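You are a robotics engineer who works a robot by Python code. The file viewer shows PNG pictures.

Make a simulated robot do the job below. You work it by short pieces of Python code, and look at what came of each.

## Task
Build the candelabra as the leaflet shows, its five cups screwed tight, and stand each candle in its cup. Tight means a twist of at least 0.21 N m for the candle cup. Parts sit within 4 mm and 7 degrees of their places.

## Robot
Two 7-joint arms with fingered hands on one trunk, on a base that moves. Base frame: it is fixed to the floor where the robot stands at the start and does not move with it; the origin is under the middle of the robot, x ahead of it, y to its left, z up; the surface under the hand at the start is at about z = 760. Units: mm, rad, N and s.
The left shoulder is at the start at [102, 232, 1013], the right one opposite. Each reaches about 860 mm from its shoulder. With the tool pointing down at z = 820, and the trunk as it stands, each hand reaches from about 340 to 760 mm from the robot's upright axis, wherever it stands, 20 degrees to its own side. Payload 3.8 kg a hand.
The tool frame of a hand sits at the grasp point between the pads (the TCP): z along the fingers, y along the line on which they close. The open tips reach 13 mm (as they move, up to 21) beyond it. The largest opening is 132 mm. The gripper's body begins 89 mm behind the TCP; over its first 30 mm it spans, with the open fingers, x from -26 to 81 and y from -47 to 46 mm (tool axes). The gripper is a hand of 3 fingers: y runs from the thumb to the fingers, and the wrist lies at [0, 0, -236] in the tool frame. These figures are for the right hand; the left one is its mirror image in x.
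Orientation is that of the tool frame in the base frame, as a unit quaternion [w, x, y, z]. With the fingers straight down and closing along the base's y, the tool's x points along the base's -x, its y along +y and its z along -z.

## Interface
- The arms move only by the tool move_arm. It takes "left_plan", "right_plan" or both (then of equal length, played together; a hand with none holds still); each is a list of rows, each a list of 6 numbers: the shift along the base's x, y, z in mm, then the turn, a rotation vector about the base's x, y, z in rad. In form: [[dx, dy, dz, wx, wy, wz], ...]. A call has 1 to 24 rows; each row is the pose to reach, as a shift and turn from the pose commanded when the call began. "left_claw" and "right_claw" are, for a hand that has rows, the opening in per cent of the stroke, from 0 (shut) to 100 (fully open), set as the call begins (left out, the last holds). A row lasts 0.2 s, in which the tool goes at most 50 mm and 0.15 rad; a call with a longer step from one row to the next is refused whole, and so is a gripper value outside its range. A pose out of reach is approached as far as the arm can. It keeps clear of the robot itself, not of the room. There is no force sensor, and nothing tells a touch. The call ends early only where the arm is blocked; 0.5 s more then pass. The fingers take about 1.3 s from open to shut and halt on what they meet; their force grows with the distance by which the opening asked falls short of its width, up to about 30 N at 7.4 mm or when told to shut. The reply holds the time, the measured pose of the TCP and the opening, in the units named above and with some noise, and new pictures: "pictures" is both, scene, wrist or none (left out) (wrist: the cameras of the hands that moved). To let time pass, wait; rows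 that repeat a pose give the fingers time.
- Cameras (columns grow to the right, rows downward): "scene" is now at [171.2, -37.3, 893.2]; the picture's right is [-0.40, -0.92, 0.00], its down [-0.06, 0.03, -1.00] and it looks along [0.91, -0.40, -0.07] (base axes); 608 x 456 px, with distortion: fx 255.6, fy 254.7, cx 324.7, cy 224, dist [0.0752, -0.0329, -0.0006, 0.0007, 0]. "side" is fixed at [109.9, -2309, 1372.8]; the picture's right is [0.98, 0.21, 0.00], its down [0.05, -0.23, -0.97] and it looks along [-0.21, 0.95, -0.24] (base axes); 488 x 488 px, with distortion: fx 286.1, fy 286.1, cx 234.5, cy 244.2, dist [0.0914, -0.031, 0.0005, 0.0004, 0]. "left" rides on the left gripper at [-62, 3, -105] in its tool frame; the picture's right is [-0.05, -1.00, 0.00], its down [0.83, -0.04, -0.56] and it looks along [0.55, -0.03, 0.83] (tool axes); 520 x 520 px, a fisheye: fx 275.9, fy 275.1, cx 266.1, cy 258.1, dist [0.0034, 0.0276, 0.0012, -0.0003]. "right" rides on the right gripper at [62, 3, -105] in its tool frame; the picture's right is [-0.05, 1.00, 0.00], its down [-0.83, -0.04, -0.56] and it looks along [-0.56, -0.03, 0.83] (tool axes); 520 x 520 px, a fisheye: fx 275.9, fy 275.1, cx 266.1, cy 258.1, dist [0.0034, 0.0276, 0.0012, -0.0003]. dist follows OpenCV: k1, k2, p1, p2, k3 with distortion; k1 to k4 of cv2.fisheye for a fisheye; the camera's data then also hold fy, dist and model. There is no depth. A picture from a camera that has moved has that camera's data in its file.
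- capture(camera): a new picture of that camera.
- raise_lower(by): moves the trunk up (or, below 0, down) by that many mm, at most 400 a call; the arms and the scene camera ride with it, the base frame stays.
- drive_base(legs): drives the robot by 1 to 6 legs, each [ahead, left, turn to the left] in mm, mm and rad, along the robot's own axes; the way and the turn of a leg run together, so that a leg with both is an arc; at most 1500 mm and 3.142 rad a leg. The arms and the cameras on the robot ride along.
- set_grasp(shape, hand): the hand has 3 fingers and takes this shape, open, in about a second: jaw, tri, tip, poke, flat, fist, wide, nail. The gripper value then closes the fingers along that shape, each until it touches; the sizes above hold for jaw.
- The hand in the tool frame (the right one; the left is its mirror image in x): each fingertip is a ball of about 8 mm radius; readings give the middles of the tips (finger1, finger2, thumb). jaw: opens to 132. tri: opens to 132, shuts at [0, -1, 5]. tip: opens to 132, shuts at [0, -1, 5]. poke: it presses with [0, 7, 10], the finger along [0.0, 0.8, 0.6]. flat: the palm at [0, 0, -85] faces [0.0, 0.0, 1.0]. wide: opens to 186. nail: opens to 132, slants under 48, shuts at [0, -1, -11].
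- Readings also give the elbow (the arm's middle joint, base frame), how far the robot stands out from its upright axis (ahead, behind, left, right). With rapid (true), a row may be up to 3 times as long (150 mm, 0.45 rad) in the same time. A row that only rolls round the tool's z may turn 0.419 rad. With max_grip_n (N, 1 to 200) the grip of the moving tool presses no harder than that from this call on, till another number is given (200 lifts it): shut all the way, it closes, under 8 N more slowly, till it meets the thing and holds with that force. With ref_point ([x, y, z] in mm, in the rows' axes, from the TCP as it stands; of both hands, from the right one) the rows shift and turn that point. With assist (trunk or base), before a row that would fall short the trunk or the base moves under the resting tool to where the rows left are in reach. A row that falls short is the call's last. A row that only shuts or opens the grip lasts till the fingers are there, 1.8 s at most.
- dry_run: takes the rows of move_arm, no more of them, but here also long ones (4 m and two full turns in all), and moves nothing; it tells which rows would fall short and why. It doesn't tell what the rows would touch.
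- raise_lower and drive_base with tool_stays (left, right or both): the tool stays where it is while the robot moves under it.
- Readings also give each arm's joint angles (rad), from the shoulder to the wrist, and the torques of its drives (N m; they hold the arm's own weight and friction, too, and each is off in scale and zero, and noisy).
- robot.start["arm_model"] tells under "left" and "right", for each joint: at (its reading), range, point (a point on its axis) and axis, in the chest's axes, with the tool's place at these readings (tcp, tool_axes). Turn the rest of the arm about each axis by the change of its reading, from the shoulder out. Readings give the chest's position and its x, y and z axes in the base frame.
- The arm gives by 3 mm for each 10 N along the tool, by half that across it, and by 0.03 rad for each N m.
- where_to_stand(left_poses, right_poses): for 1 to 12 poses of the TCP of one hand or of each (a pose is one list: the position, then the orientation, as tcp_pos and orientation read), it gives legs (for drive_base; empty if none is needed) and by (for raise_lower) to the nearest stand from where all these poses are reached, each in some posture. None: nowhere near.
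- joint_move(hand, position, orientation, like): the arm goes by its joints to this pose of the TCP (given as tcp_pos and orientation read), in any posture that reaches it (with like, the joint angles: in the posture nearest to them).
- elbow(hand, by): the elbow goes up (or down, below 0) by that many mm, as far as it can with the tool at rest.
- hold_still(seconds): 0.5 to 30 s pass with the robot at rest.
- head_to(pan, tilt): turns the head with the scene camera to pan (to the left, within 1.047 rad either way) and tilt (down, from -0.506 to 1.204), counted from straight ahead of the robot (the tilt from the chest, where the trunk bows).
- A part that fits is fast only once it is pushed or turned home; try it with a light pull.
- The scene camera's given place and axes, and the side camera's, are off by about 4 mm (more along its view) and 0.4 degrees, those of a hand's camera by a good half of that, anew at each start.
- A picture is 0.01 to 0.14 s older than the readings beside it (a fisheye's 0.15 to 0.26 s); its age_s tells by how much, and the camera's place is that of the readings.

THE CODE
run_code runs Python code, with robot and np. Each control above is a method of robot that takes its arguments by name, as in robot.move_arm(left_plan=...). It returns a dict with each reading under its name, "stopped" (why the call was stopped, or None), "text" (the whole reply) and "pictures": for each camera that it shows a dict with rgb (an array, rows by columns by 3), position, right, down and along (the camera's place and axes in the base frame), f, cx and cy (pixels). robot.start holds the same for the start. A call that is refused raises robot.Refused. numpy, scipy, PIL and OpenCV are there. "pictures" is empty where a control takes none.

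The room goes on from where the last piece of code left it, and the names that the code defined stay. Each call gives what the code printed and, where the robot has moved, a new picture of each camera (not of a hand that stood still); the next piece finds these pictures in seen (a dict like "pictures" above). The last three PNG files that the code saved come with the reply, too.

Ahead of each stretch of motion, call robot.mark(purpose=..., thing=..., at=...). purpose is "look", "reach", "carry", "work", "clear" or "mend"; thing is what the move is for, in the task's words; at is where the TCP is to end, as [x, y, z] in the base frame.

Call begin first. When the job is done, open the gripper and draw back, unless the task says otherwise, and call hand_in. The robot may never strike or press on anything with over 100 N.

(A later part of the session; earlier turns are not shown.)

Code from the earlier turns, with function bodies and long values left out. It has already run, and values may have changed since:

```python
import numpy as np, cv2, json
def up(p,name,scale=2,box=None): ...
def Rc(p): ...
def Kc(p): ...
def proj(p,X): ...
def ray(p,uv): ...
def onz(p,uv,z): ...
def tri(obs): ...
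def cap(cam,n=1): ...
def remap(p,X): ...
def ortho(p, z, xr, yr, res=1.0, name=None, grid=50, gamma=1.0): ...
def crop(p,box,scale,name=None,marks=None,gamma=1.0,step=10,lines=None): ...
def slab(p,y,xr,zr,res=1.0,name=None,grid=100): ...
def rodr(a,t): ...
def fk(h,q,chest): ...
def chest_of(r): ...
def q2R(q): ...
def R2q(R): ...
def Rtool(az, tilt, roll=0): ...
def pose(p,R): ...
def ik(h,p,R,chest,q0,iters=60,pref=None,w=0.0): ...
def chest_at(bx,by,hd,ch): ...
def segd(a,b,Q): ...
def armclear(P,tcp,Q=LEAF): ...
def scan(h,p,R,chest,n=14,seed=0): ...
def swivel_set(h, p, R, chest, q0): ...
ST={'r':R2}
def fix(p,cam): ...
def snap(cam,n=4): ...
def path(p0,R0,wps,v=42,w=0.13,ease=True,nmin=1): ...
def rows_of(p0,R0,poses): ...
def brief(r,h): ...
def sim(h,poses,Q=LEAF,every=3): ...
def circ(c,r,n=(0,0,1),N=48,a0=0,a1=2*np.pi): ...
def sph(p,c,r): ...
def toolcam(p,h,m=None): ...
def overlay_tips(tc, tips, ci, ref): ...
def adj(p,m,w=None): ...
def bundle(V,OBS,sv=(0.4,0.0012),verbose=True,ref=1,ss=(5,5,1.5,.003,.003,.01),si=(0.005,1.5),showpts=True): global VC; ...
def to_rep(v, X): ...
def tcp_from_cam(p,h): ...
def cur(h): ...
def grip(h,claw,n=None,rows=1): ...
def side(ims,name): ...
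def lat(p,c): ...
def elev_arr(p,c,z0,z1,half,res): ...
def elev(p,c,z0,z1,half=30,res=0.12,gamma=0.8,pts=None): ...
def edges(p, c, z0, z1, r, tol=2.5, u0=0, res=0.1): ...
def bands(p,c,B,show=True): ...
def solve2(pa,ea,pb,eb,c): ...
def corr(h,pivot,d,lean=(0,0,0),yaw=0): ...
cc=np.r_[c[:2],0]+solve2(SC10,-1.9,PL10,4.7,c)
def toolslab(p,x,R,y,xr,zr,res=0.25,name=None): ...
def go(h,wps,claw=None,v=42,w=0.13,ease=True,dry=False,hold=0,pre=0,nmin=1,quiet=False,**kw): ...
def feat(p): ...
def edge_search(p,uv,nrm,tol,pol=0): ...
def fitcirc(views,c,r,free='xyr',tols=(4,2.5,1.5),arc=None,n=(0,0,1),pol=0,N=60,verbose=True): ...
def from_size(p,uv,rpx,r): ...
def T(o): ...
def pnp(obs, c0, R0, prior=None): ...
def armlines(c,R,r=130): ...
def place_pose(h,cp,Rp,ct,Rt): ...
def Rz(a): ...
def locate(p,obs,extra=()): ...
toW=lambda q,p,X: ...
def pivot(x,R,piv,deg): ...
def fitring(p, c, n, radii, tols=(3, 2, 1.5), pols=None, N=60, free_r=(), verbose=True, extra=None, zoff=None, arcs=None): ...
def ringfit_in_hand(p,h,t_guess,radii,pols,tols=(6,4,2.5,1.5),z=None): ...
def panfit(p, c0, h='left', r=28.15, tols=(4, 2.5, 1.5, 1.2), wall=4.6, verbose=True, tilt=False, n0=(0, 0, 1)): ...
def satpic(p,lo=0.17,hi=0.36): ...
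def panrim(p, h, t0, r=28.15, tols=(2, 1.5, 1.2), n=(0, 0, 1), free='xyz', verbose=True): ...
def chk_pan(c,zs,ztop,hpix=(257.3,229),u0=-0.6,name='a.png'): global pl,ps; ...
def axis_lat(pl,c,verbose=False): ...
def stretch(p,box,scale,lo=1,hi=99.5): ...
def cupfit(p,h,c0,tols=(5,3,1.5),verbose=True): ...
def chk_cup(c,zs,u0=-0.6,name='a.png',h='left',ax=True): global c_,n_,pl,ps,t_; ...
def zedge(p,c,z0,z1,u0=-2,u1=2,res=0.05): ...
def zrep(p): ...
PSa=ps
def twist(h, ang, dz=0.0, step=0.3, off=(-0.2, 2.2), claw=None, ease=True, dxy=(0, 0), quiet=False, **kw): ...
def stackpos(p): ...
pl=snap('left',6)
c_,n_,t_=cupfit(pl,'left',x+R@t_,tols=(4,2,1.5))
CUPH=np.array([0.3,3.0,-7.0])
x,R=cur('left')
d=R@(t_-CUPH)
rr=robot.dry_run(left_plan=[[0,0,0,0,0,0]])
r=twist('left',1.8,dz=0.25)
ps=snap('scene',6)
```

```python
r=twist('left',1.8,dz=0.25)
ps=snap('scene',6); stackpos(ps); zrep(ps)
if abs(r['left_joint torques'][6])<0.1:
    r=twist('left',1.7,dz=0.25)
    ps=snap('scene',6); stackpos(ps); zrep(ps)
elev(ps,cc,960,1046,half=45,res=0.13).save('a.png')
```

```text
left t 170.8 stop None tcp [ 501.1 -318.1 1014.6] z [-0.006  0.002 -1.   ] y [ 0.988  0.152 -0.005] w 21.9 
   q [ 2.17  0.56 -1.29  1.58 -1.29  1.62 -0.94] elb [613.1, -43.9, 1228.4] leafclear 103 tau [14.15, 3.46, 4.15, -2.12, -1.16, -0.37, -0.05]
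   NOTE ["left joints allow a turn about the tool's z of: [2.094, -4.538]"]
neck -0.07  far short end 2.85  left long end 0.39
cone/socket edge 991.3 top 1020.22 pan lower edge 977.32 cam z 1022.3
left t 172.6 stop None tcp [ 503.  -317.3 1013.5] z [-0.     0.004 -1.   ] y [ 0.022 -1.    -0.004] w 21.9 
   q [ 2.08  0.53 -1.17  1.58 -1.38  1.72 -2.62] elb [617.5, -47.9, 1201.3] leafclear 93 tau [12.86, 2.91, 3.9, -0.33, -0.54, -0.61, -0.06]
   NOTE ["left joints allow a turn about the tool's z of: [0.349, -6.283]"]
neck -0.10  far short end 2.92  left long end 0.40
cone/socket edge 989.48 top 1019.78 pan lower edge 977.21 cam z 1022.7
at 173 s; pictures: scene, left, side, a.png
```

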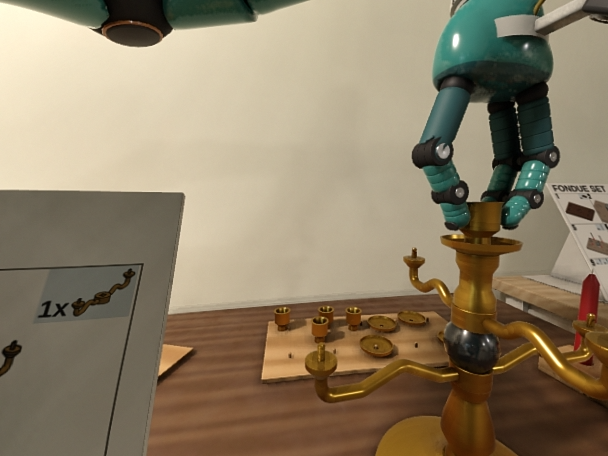

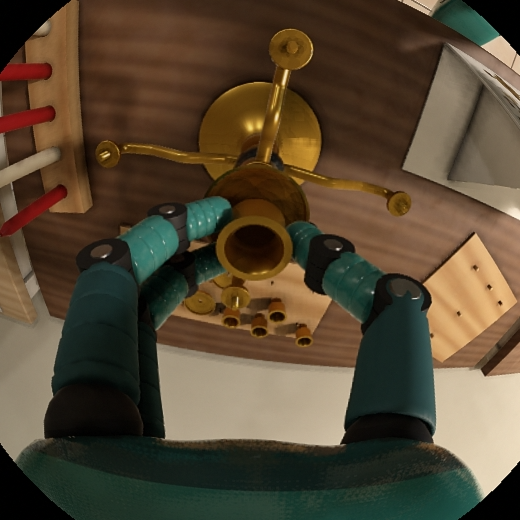

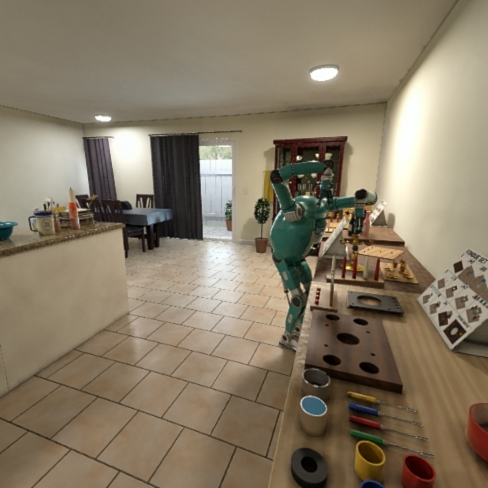

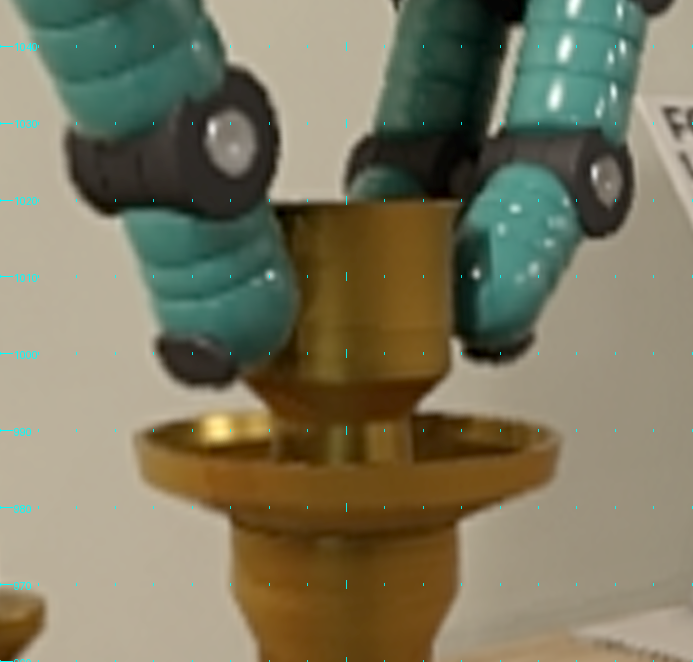

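```python
def cupnow(h='left'):
    global c_,n_,t_,pl
    pl=snap(h,4); x,R=tcp_from_cam(pl,h); c_,n_,t_=cupfit(pl,h,x+R@np.array([0.5,3,t_[2]]),tols=(7,4,2,1.5)); return R@(t_-CUPH)
r=grip('left',30)
d=cupnow(); print('free offset at end',d)
r=twist('left',-5.3,step=0.4,dxy=(d[0],d[1]),dz=-d[2])
d=cupnow(); print('free offset at start',d)
```

```text
left t 173.9 stop None tcp [ 503.3 -316.6 1012.6] z [-0.     0.002 -1.   ] y [ 0.028 -1.    -0.002] w 40.4 
   q [ 2.08  0.53 -1.17  1.58 -1.38  1.72 -2.62] elb [617.4, -48.3, 1201.4] leafclear 93 tau [12.78, 3.26, 3.35, -0.17, -0.17, 0.03, 0.0]
   NOTE ["left joints allow a turn about the tool's z of: [0.349, -6.283]"]
   tips [[-12.0, 26.8, 4.4], [12.3, 27.8, 5.1], [0.0, -29.0, 3.9]]
ring [ 503.53 -318.38 1019.01] n [0.018 0.014 1.   ] r [16.2  12.47] med res 0.14
   cup in tool [ 0.18  1.92 -7.88] n tool [ 0.018 -0.015 -1.   ]
free offset at end [-0.145  1.073  0.883]
left t 177.4 stop None tcp [ 503.7 -318.  1014.4] z [ 0.005 -0.003 -1.   ] y [-0.818 -0.575 -0.003] w 40.6 
   q [ 2.49  0.6  -1.71  1.59 -0.98  1.32  2.52] elb [578.3, -29.3, 1310.0] leafclear 127 tau [11.88, 3.72, 2.69, -2.49, -0.19, 0.13, -0.05]
   NOTE ["left joints allow a turn about the tool's z of: [5.585, -1.047]"]
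ring [ 501.18 -318.5  1018.18] n [ 0.026 -0.023  0.999] r [16.2  12.47] med res 0.19
   cup in tool [ 0.33  3.69 -4.93] n tool [ 0.037 -0.009 -0.999]
free offset at start [-0.539 -0.425 -2.075]
at 177 s; pictures: scene, left, side
```

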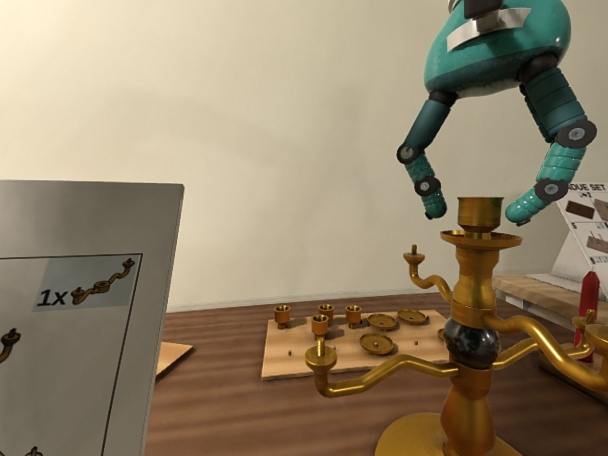

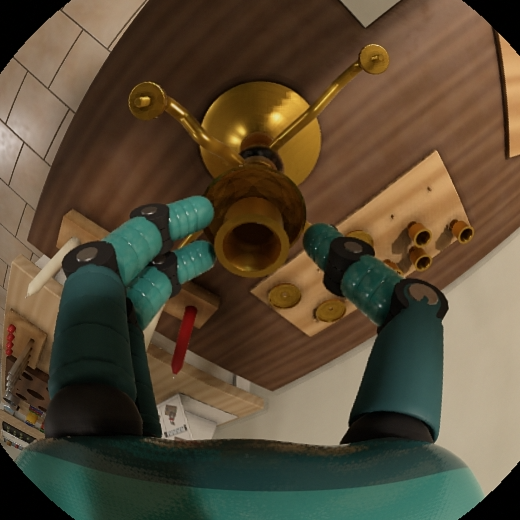

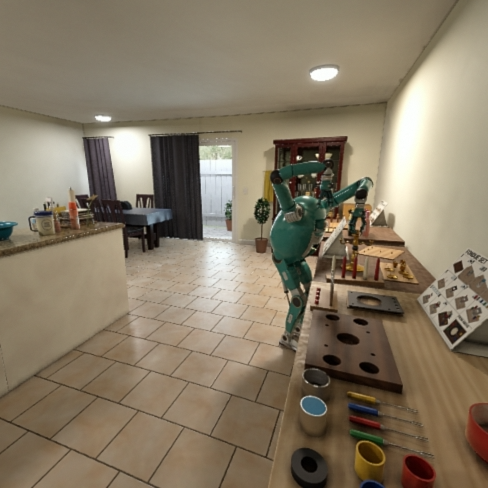

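```python
def zr2(p): 
    a=zedge(p,cc,1016,1023,-12,12); b=zedge(p,cc,974,979,-8,8); print('top-pan %.2f'%(a-b))
r=grip('left',0,6)
for a in (1.8,1.8,1.7):
    r=twist('left',a,dz=0.28)
    ps=snap('scene',6); stackpos(ps); zrep(ps)
    if abs(r['left_joint torques'][6])>0.1: break
elev(ps,cc,960,1046,half=45,res=0.13).save('a.png')
```

```text
left t 178.9 stop None tcp [ 503.3 -318.5 1014.8] z [ 0.005 -0.003 -1.   ] y [-0.82  -0.572 -0.003] w 22.3 
   q [ 2.49  0.6  -1.71  1.58 -0.98  1.32  2.52] elb [578.3, -29.3, 1310.0] leafclear 127 tau [11.66, 3.69, 1.98, -2.42, -0.35, 0.37, -0.01]
   NOTE ["left joints allow a turn about the tool's z of: [5.585, -1.047]"]
   tips [[-11.3, 19.6, 5.0], [11.5, 18.4, 5.5], [-0.3, -19.5, 3.9]]
left t 180.7 stop None tcp [ 501.9 -319.6 1015.4] z [-0.006 -0.003 -1.   ] y [-0.368  0.93  -0.001] w 22.9 
   q [ 2.26  0.58 -1.45  1.57 -1.19  1.5   0.81] elb [601.3, -36.0, 1261.6] leafclear 117 tau [10.97, 2.48, 2.39, -1.26, -0.37, 0.25, -0.05]
   NOTE ["left joints allow a turn about the tool's z of: [3.84, -2.793]"]
neck -0.24  far short end 2.59  left long end 0.12
cone/socket edge 990.66 top 1022.05 pan lower edge 979.21 cam z 1026.8
left t 182.4 stop None tcp [ 500.5 -316.2 1015.6] z [-0.003  0.003 -1.   ] y [ 0.988  0.152 -0.003] w 23.4 
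   q [ 2.17  0.56 -1.28  1.58 -1.29  1.63 -0.93] elb [611.5, -42.7, 1226.2] leafclear 102 tau [12.23, 2.39, 3.43, -0.86, -0.32, 0.01, -0.06]
   NOTE ["left joints allow a turn about the tool's z of: [2.094, -4.538]"]
neck -0.03  far short end 2.96  left long end 0.45
cone/socket edge 995.88 top 1019.48 pan lower edge 977.34 cam z 1021.7
left t 184.2 stop None tcp [ 503.6 -316.3 1014.7] z [ 0.006  0.    -1.   ] y [ 0.022 -1.     0.   ] w 22.0 
   q [ 2.07  0.53 -1.16  1.58 -1.39  1.73 -2.62] elb [619.4, -46.5, 1199.7] leafclear 93 tau [11.43, 2.31, 3.09, 0.45, -0.07, -0.25, -0.05]
   NOTE ["left joints allow a turn about the tool's z of: [0.349, -6.283]"]
neck -0.10  far short end 2.78  left long end 0.21
cone/socket edge 995.44 top 1018.31 pan lower edge 977.18 cam z 1024.3
at 184 s; pictures: scene, left, side, a.png
```

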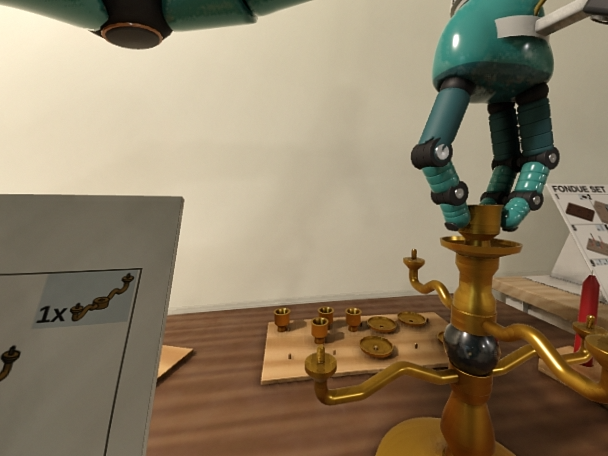

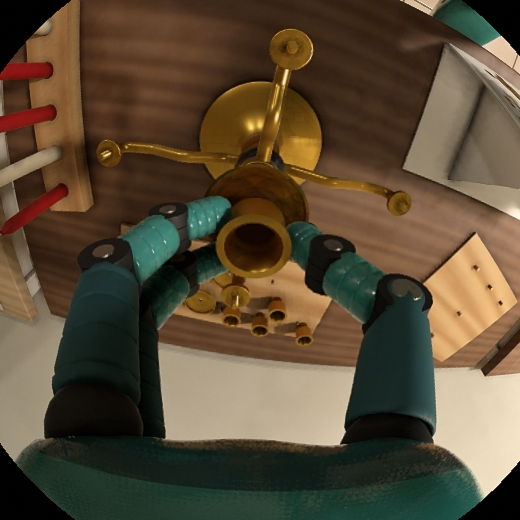

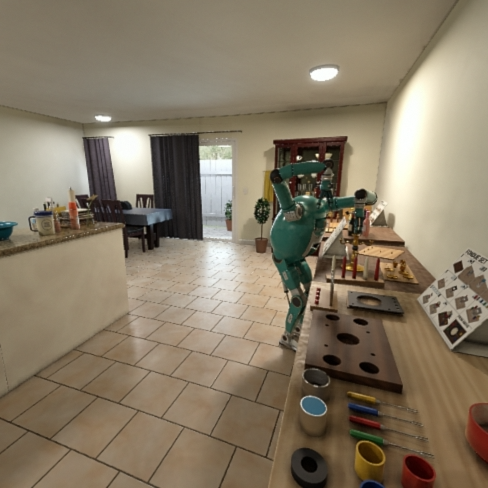

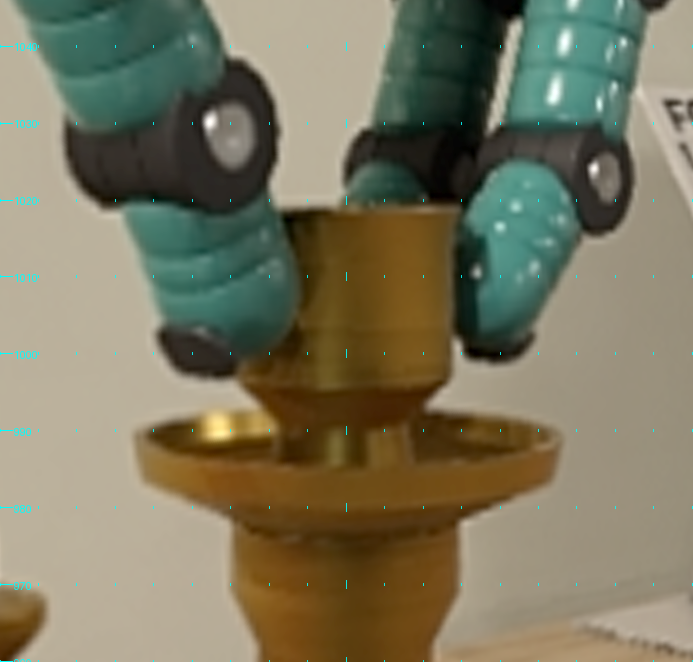

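```python
r=grip('left',30)
d=cupnow(); print('free offset at end',d)
r=twist('left',-5.3,step=0.4,dxy=(0.5*d[0],0.5*d[1]),dz=1.2)
d=cupnow(); print('free offset at start',d)
if np.linalg.norm(d[:2])<1.6:
    r=grip('left',0,6)
    for a in (1.8,1.8,1.7):
        r=twist('left',a,dz=0.28)
        ps=snap('scene',6); stackpos(ps); print('body edge',round(zedge(ps,cc,992,998,-5,5)-zedge(ps,cc,974,979,-8,8),2))
        if abs(r['left_joint torques'][6])>0.1: break
    elev(ps,cc,960,1046,half=45,res=0.13).save('a.png')
```

```text
left t 185.4 stop None tcp [ 503.8 -318.1 1014.2] z [ 0.004  0.002 -1.   ] y [ 0.028 -1.    -0.002] w 39.0 
   q [ 2.07  0.53 -1.17  1.58 -1.39  1.72 -2.61] elb [618.9, -44.9, 1199.4] leafclear 93 tau [13.05, 2.76, 3.41, -0.21, -0.17, 0.03, 0.0]
   NOTE ["left joints allow a turn about the tool's z of: [0.349, -6.283]"]
   tips [[-11.4, 27.9, 5.0], [12.3, 28.6, 6.0], [-0.4, -27.6, 3.8]]
ring [ 501.65 -319.28 1018.49] n [0.015 0.011 1.   ] r [16.2  12.47] med res 0.13
   cup in tool [ 0.5   3.01 -6.54] n tool [ 0.019 -0.012 -1.   ]
free offset at end [ 0.199 -0.006 -0.456]
left t 188.9 stop None tcp [ 504.5 -318.5 1013.4] z [ 0.003  0.001 -1.   ] y [-0.817 -0.577 -0.003] w 39.8 
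   q [ 2.45  0.59 -1.69  1.58 -1.01  1.34  2.53] elb [580.5, -34.9, 1307.1] leafclear 129 tau [12.15, 3.93, 2.33, -2.34, -0.09, 0.12, -0.04]
   NOTE ["left joints allow a turn about the tool's z of: [5.585, -1.047]"]
ring [ 501.19 -319.87 1018.65] n [ 0.026 -0.015  1.   ] r [16.2  12.47] med res 0.16
   cup in tool [ 0.28  3.46 -6.78] n tool [ 0.028 -0.016 -1.   ]
free offset at start [-0.389 -0.247 -0.221]
left t 190.3 stop None tcp [ 504.3 -318.4 1014.7] z [ 0.003  0.001 -1.   ] y [-0.819 -0.573 -0.003] w 23.7 
   q [ 2.45  0.59 -1.69  1.58 -1.01  1.33  2.53] elb [580.5, -34.9, 1307.1] leafclear 129 tau [11.84, 3.86, 2.04, -2.38, -0.4, 0.52, -0.01]
   NOTE ["left joints allow a turn about the tool's z of: [5.585, -1.047]"]
   tips [[-11.9, 19.9, 5.0], [11.8, 17.4, 4.5], [-0.3, -19.5, 4.2]]
left t 192.1 stop None tcp [ 501.6 -320.4 1011.4] z [-0.002 -0.    -1.   ] y [-0.371  0.929  0.   ] w 23.0 
   q [ 2.28  0.58 -1.46  1.57 -1.18  1.49  0.81] elb [602.0, -36.4, 1259.9] leafclear 115 tau [11.82, 4.69, 2.66, -1.71, -1.03, 0.27, -0.07]
   NOTE ["left joints allow a turn about the tool's z of: [3.84, -2.793]"]
neck -0.22  far short end 2.66  left long end 0.11
body edge 20.09
left t 193.8 stop None tcp [ 500.7 -317.3 1011.5] z [-0.002  0.007 -1.   ] y [ 0.988  0.152 -0.001] w 23.0 
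   q [ 2.16  0.56 -1.28  1.58 -1.3   1.64 -0.94] elb [612.6, -44.3, 1219.7] leafclear 101 tau [12.41, 2.74, 3.52, -1.39, -0.83, -0.7, -0.09]
   NOTE ["left joints allow a turn about the tool's z of: [2.094, -4.538]"]
neck 0.07  far short end 2.99  left long end 0.52
body edge 17.8
left t 195.7 stop None tcp [ 506.7 -314.8 1010.5] z [ 0.004  0.006 -1.   ] y [ 0.024 -1.    -0.006] w 22.8 
   q [ 2.05  0.53 -1.16  1.58 -1.4   1.73 -2.62] elb [618.6, -45.9, 1196.4] leafclear 93 tau [12.42, 0.63, 4.01, 1.59, 1.43, -0.02, -0.16]
   NOTE ["left joints allow a turn about the tool's z of: [0.349, -6.283]"]
neck -0.10  far short end 2.90  left long end 0.36
body edge 15.26
at 196 s; pictures: scene, left, side, a.png
```

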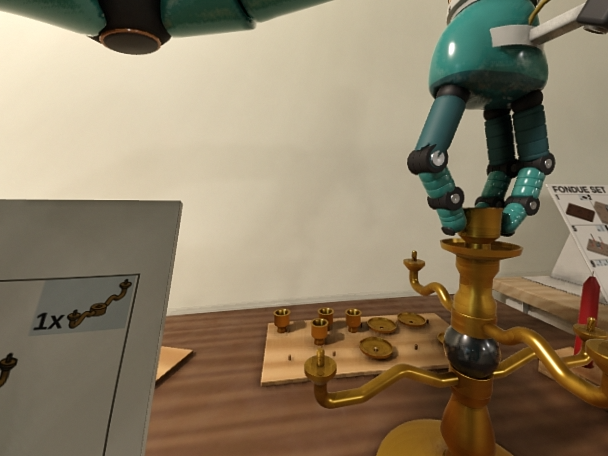

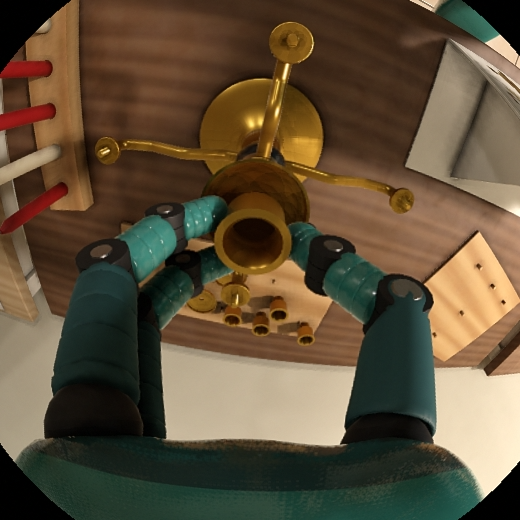

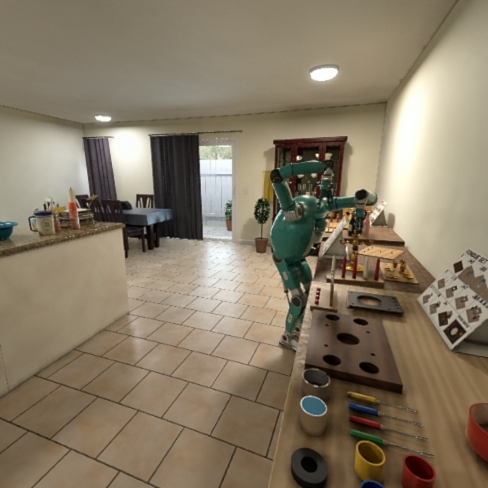

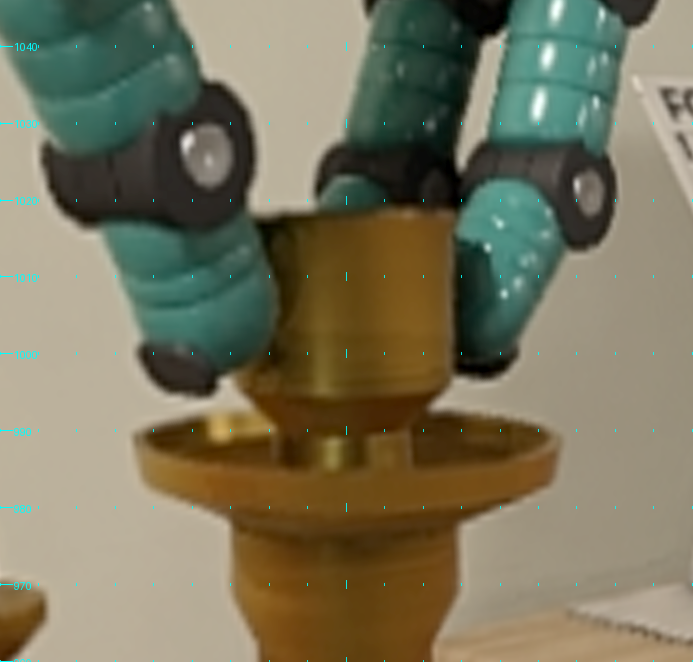

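```python
r=grip('left',30)
d=cupnow(); print('free offset at end',d)
r=twist('left',-2.0,step=0.4,dxy=(d[0],d[1]),dz=-d[2])
d=cupnow(); print('free offset at start',d)
ps=snap('scene',6); stackpos(ps)
if np.linalg.norm(d[:2])>1.2:
    r=robot.move_arm(left_plan=[[d[0],d[1],0,0,0,0]]); ST['r']=r
r=grip('left',0,14)
for a in (0.35,0.35,0.35):
    r=twist('left',a,step=0.18)
    ps=snap('scene',4); stackpos(ps)
    if abs(r['left_joint torques'][6])>0.30: break
elev(ps,cc,960,1046,half=45,res=0.13).save('a.png')
```

```text
left t 196.9 stop None tcp [ 502.5 -314.7 1012.7] z [ 0.002  0.006 -1.   ] y [ 0.022 -1.    -0.006] w 40.9 
   q [ 2.05  0.53 -1.16  1.59 -1.4   1.73 -2.62] elb [618.6, -45.9, 1196.4] leafclear 94 tau [13.32, 2.93, 3.39, -0.12, -0.17, 0.02, 0.04]
   NOTE ["left joints allow a turn about the tool's z of: [0.349, -6.283]"]
   tips [[-11.2, 28.2, 6.0], [11.5, 28.8, 5.3], [0.8, -28.5, 4.4]]
ring [ 502.95 -318.88 1019.05] n [0.02  0.015 1.   ] r [16.2  12.47] med res 0.17
   cup in tool [ 0.46  4.5  -7.4 ] n tool [ 0.021 -0.02  -1.   ]
free offset at end [ 0.2   -1.501  0.388]
left t 198.6 stop None tcp [ 503.4 -318.5 1012.2] z [-0.002  0.004 -1.   ] y [ 0.897  0.442 -0.   ] w 40.1 
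   q [ 2.18  0.56 -1.31  1.57 -1.28  1.61 -0.64] elb [609.6, -40.5, 1233.5] leafclear 104 tau [12.17, 3.37, 3.42, -0.54, -0.26, 0.02, -0.04]
   NOTE ["left joints allow a turn about the tool's z of: [2.269, -4.363]"]
ring [ 502.73 -316.68 1018.69] n [-0.006  0.008  1.   ] r [16.2  12.47] med res 0.11
   cup in tool [ 2.58  1.88 -6.92] n tool [ 0.013 -0.003 -1.   ]
free offset at start [-2.009  1.555 -0.075]
neck -0.14  far short end 3.09  left long end 0.33
left t 201.1 stop None tcp [ 500.  -317.9 1012.9] z [-0.001  0.003 -1.   ] y [0.899 0.438 0.001] w 24.0 
   q [ 2.18  0.56 -1.31  1.58 -1.28  1.61 -0.64] elb [609.7, -42.2, 1229.4] leafclear 104 tau [13.64, 2.75, 4.11, -0.21, 0.21, -0.15, -0.02]
   NOTE ["left joints allow a turn about the tool's z of: [2.269, -4.363]"]
   tips [[-12.4, 20.2, 4.4], [12.0, 18.7, 5.0], [-0.1, -18.8, 3.0]]
left t 202.2 stop None tcp [ 499.8 -315.3 1011. ] z [-0.003  0.005 -1.   ] y [ 0.994  0.11  -0.003] w 23.0 
   q [ 2.15  0.56 -1.28  1.58 -1.31  1.64 -0.97] elb [614.2, -42.0, 1222.5] leafclear 101 tau [14.34, 1.78, 4.48, -0.83, -0.01, -0.69, -0.16]
   NOTE ["left joints allow a turn about the tool's z of: [1.92, -4.712]"]
neck -0.06  far short end 0.44  left long end 0.47
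left t 203.1 stop None tcp [ 500.  -315.5 1010.9] z [-0.    0.01 -1.  ] y [ 0.971 -0.239 -0.003] w 23.1 
   q [ 2.13  0.55 -1.25  1.58 -1.33  1.66 -1.32] elb [612.9, -45.1, 1216.9] leafclear 99 tau [14.29, 0.89, 5.1, -0.25, 0.2, -1.19, -0.17]
   NOTE ["left joints allow a turn about the tool's z of: [1.571, -5.061]"]
neck -0.20  far short end 0.81  left long end -0.21
left t 204.0 stop None tcp [ 500.5 -315.9 1012. ] z [ 0.003  0.006 -1.   ] y [ 0.831 -0.556 -0.001] w 23.1 
   q [ 2.11  0.54 -1.22  1.59 -1.35  1.69 -1.66] elb [614.3, -42.6, 1208.3] leafclear 96 tau [14.55, 1.49, 4.53, -0.07, 0.34, -0.69, -0.22]
   NOTE ["left joints allow a turn about the tool's z of: [1.222, -5.411]"]
neck -0.17  far short end 0.88  left long end 0.36
at 204 s; pictures: scene, left, side, a.png
```

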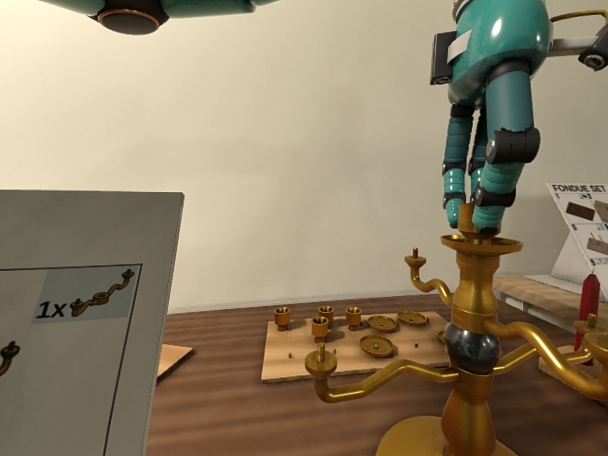

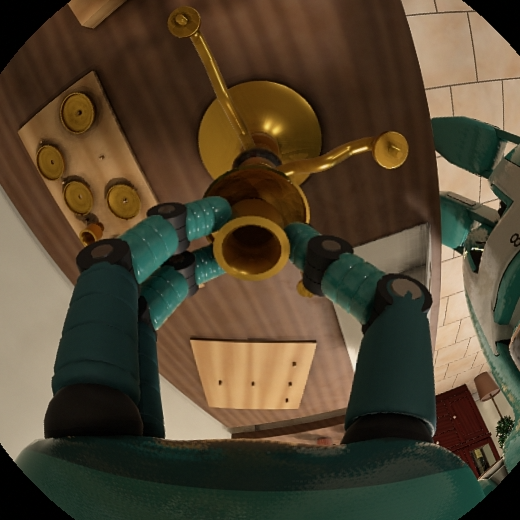

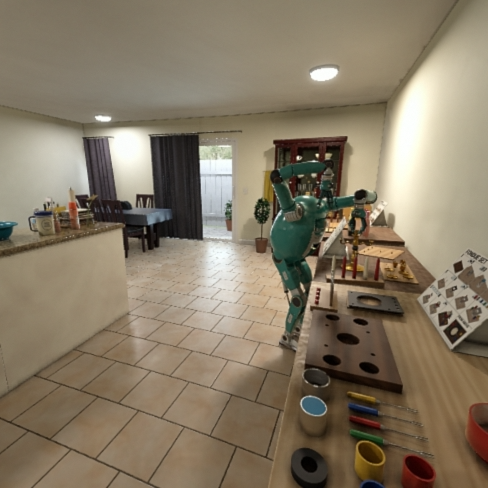

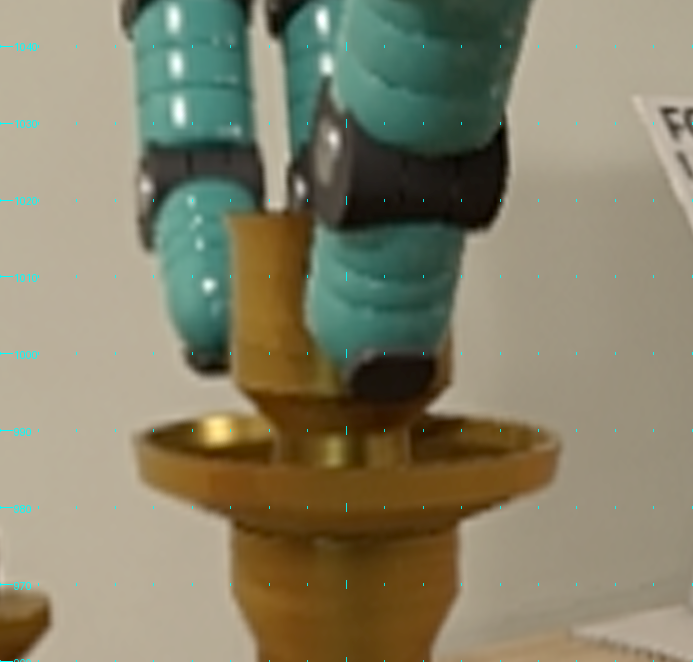

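```python
def armpos(p):
    o=bands(p,cc,[(970,975,14.8,2.5,0)],show=False)[0][0,1]
    o2=bands(p,(591,-324,0),[(947.5,949.5,11.8,3,3)],show=False)[0][0]
    o3=bands(p,(514.6,-186,0),[(897,900,12,3,0)],show=False)[0][0]
    print('neck %.2f  far short end %.2f (r%.1f) left long end %.2f (r%.1f)'%(o,o2[1],o2[2],o3[1],o3[2]))
armpos(PSa); armpos(ps)
r=grip('left',0,25)
for a in (0.1,0.1,0.1):
    r=twist('left',a,step=0.1)
    ps=snap('scene',4); armpos(ps)
    if abs(r['left_joint torques'][6])>0.31: break
print(r['left_fingertips'])
```

```text
neck -0.14  far short end 2.72 (r11.5) left long end 1.81 (r11.9)
neck -0.17  far short end 3.84 (r11.5) left long end 1.56 (r11.9)
left t 204.6 stop None tcp [ 500.5 -315.9 1011.9] z [ 0.004  0.009 -1.   ] y [ 0.831 -0.556 -0.002] w 22.7 
   q [ 2.11  0.54 -1.22  1.58 -1.35  1.69 -1.66] elb [614.3, -42.6, 1208.3] leafclear 96 tau [14.17, 1.66, 4.92, 0.26, 0.22, -0.76, -0.16]
   NOTE ["left joints allow a turn about the tool's z of: [1.222, -5.411]"]
   tips [[-11.8, 19.5, 4.8], [12.1, 16.7, 5.3], [0.3, -16.9, 3.6]]
left t 205.2 stop None tcp [ 500.6 -315.9 1011.8] z [ 0.006  0.007 -1.   ] y [ 0.776 -0.63  -0.   ] w 22.5 
   q [ 2.11  0.54 -1.21  1.59 -1.36  1.69 -1.75] elb [616.1, -45.1, 1208.5] leafclear 96 tau [13.64, 1.47, 5.2, 0.37, 0.15, -1.33, -0.22]
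   NOTE ["left joints allow a turn about the tool's z of: [1.222, -5.411]"]
neck -0.13  far short end 4.34 (r11.5) left long end 1.55 (r11.9)
left t 205.7 stop None tcp [ 500.9 -315.6 1011.8] z [-0.     0.006 -1.   ] y [ 0.706 -0.708 -0.005] w 22.5 
   q [ 2.1   0.54 -1.2   1.59 -1.36  1.7  -1.85] elb [617.9, -44.7, 1206.6] leafclear 96 tau [14.34, 0.59, 4.63, 0.85, 0.58, -0.68, -0.23]
   NOTE ["left joints allow a turn about the tool's z of: [1.047, -5.585]"]
neck -0.21  far short end 4.48 (r11.5) left long end 1.57 (r11.9)
left t 206.2 stop None tcp [ 501.  -315.6 1011.7] z [ 0.004  0.001 -1.   ] y [ 0.635 -0.773  0.001] w 22.6 
   q [ 2.09  0.54 -1.2   1.59 -1.37  1.7  -1.95] elb [616.5, -44.6, 1206.4] leafclear 95 tau [14.56, 0.21, 4.74, 0.5, 0.69, -1.07, -0.25]
   NOTE ["left joints allow a turn about the tool's z of: [1.047, -5.585]"]
neck -0.11  far short end 4.85 (r11.2) left long end 1.66 (r12.0)
[[-11.8, 19.5, 4.8], [12.1, 16.7, 5.3], [0.3, -16.9, 3.6]]
at 206 s; pictures: scene, left, side
```

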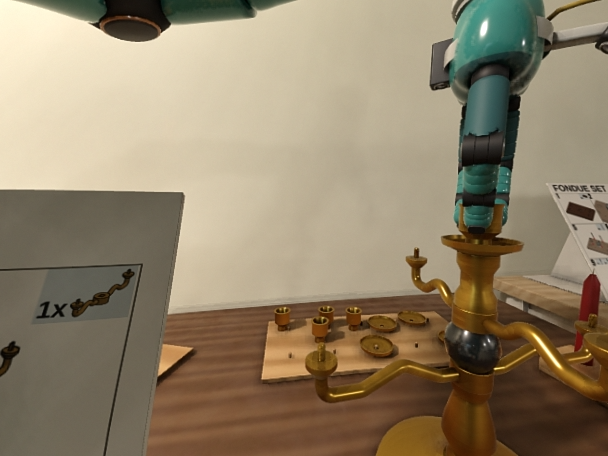

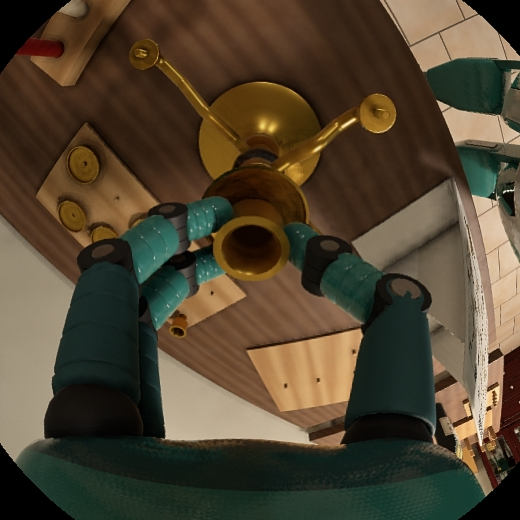

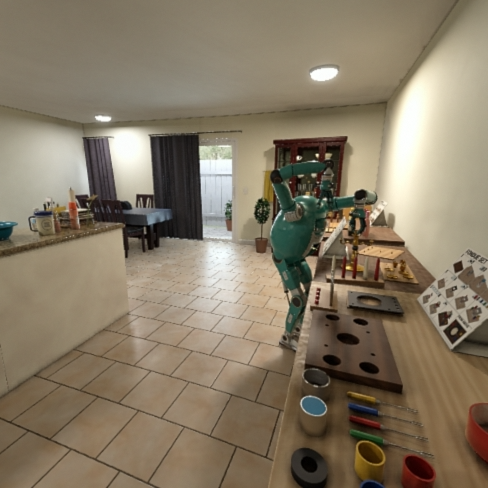

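```python
PLa=snap('left',8)
for a in (0.2,0.2,0.2):
    r=twist('left',a,step=0.2,ease=False,max_grip_n=30)
    ps=snap('scene',4); armpos(ps)
    if abs(r['left_joint torques'][6])>0.32: break
print(r['left_fingertips'])
pl=snap('left',8)
side([crop(stretch(PLa,(225,222,280,275),1),(205,195,300,290),6.5),crop(stretch(pl,(225,222,280,275),1),(205,195,300,290),6.5)],'a.png')
```

```text
left t 206.7 stop None tcp [ 503.3 -314.5 1011.8] z [ 0.     0.006 -1.   ] y [ 0.468 -0.884 -0.005] w 22.5 
   q [ 2.08  0.54 -1.18  1.58 -1.38  1.72 -2.15] elb [617.5, -46.0, 1202.5] leafclear 94 tau [13.93, 1.02, 4.98, 0.29, 0.47, -0.62, -0.27]
   NOTE ["left joints allow a turn about the tool's z of: [0.873, -5.934]"]
neck -0.22  far short end 4.75 (r11.5) left long end 1.56 (r11.9)
left t 207.4 stop None tcp [ 503.7 -314.4 1011.8] z [ 0.004 -0.001 -1.   ] y [ 0.285 -0.959  0.003] w 22.9 
   q [ 2.1   0.55 -1.19  1.6  -1.37  1.71 -2.34] elb [621.1, -45.1, 1200.7] leafclear 91 tau [14.7, 0.55, 4.68, 0.58, 0.89, -0.48, -0.31]
   NOTE ["left joints allow a turn about the tool's z of: [0.524, -6.109]"]
neck -0.22  far short end 5.10 (r11.2) left long end 1.47 (r11.9)
left t 208.0 stop None tcp [ 504.  -315.7 1011.4] z [ 0.002  0.006 -1.   ] y [ 0.088 -0.996 -0.006] w 22.8 
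   q [ 2.09  0.54 -1.17  1.59 -1.38  1.72 -2.55] elb [617.3, -45.2, 1197.2] leafclear 90 tau [14.44, 0.78, 5.38, 0.72, 0.74, -0.48, -0.3]
   NOTE ["left joints allow a turn about the tool's z of: [0.349, -6.283]"]
neck -0.23  far short end 5.50 (r11.4) left long end 1.54 (r11.8)
[[-11.8, 19.5, 4.8], [12.1, 16.7, 5.3], [0.3, -16.9, 3.6]]
at 208 s; pictures: scene, left, side, a.png
```

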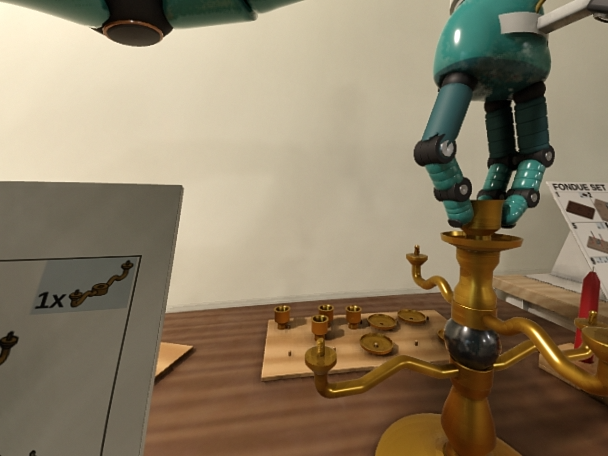

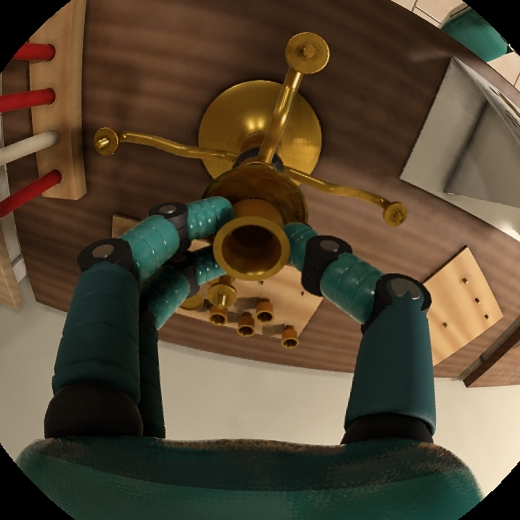

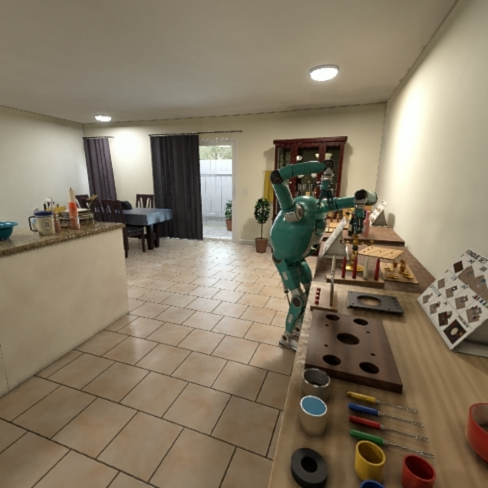

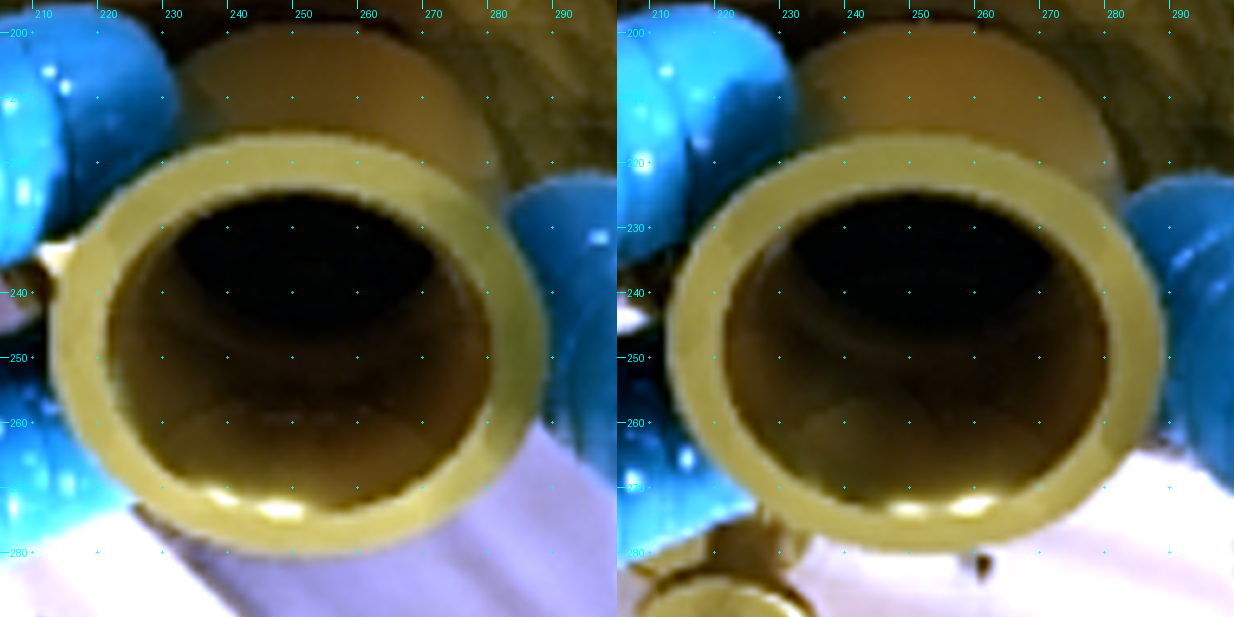

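```python
def collar(p,uv,z,r=11.8):
    return fitcirc(p,onz(p,uv,z),r,free='xy',tols=(4,2,1.2),N=36)[:3]
eR=collar(pl,(106,141),900); eL=collar(pl,(395,213),900); sN=collar(pl,(307,52),950.5)
Cf=fitcirc(pl,(502,-318,766.3),77.5,free='xyz',tols=(6,3,1.5),arc=(80,280))
az=lambda v: np.degrees(np.arctan2(v[1],v[0]))
print('long az',az(eL-eR),'mid',(eL+eR)/2,'len',np.linalg.norm(eL-eR)); m=(eL+eR)/2
print('short az',az(m-sN),np.linalg.norm((m-sN)[:2]), az(Cf[:3]-sN))
crop(pl,(80,20,420,240),3.2,'a.png',lines=[circ(e,11.8) for e in (eR,eL,sN)])
```

```text
circle [ 484.17 -449.2   900.     11.8 ] med res 0.45
circle [ 519.03 -189.12  900.     11.8 ] med res 0.18
circle [ 412.04 -301.98  950.5    11.8 ] med res 0.45
circle [ 499.71 -318.93  766.2    77.5 ] med res 0.09
long az 82.36583237913636 mid [ 501.6  -319.16  900.  ] len 262.4006238467173
short az -10.861322067624217 91.19416713886521 -10.947035588888857
at 208 s; pictures: a.png
```

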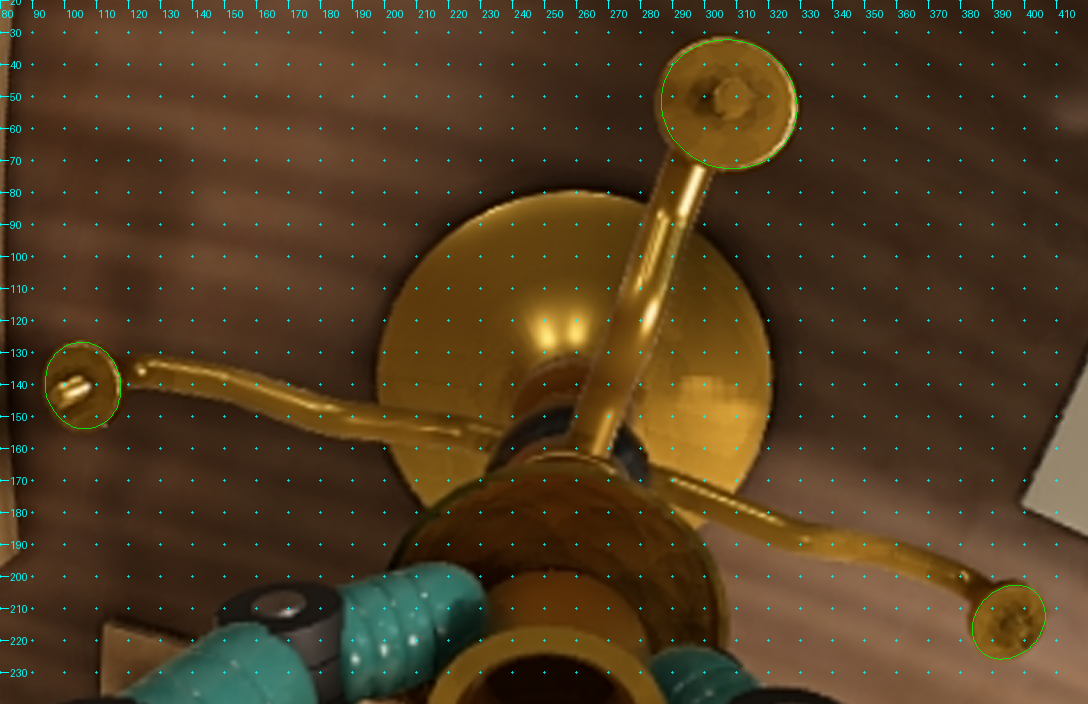

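```python
ps=snap('scene',8)
side([elev(p,(491.3,-446,0),880,930,half=25,res=0.1) for p in (PSa,ps)],'a.png')
side([elev(p,(591,-324,0),930,975,half=25,res=0.1) for p in (PSa,ps)],'b.png')
side([elev(p,cc,860,940,half=30,res=0.12) for p in (PSa,ps)],'c.png')
```

```text
at 208 s; pictures: a.png, b.png, c.png
```

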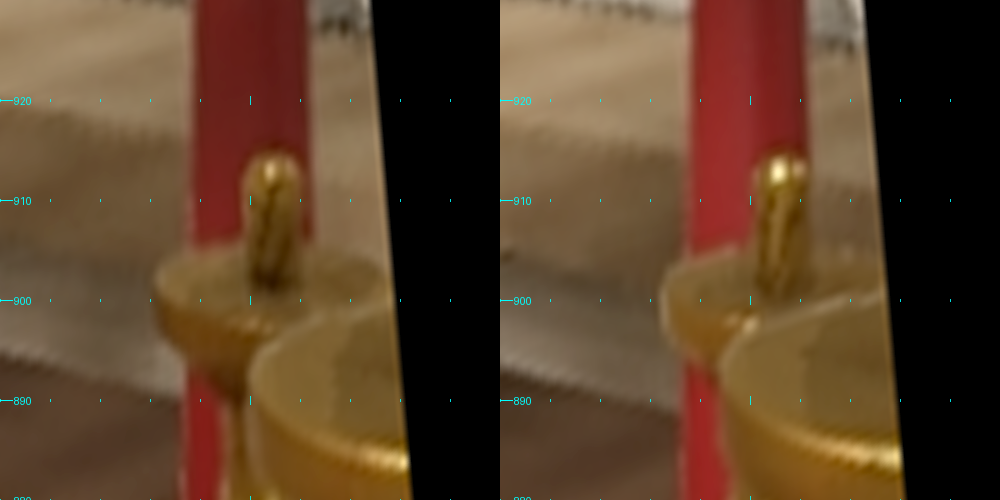

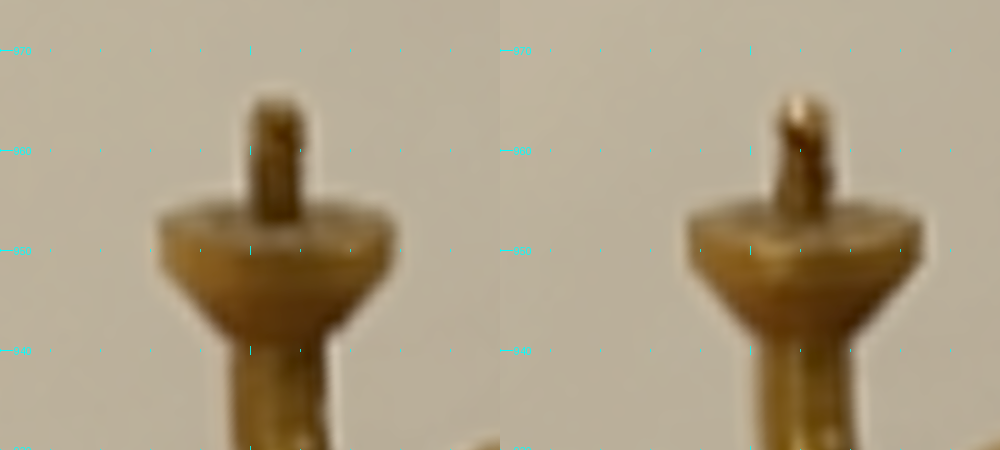

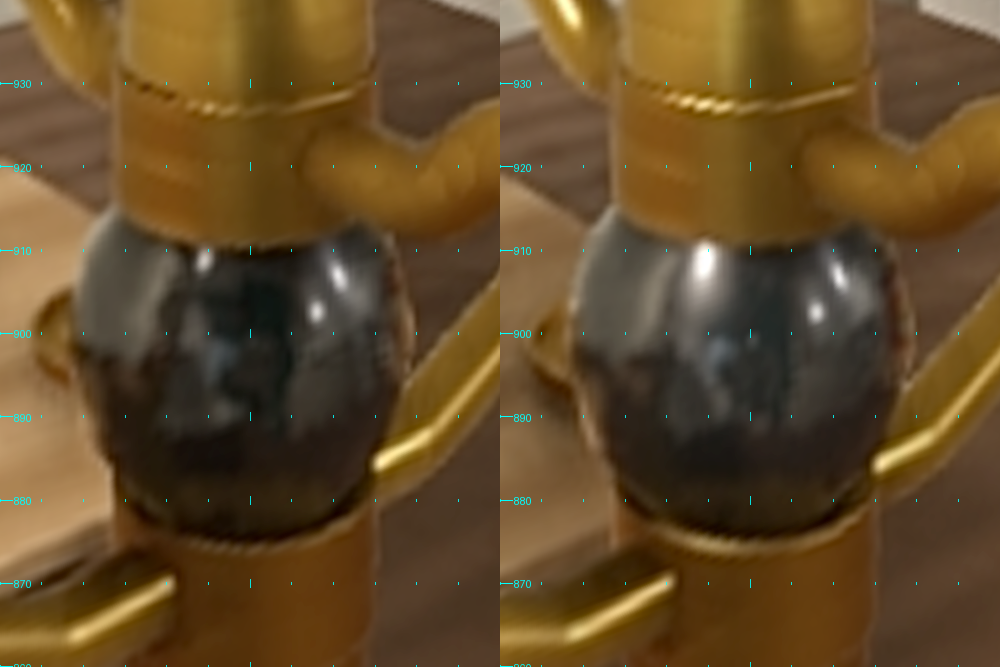

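```python
r=twist('left',0.3,step=0.15,ease=False)
ps=snap('scene',4); armpos(ps)
```

```text
left t 208.8 stop None tcp [ 502.5 -315.7 1011.1] z [ 0.008  0.001 -1.   ] y [-0.209 -0.978 -0.003] w 22.8 
   q [ 2.08  0.53 -1.15  1.59 -1.4   1.74 -2.84] elb [616.4, -46.1, 1195.6] leafclear 88 tau [14.49, 0.73, 5.37, 1.02, 0.78, -0.43, -0.33]
   NOTE ["left joints allow a turn about the tool's z of: [0.175, -6.283]"]
neck -0.17  far short end 5.87 (r11.5) left long end 1.59 (r11.8)
at 209 s; pictures: scene, left, side
```

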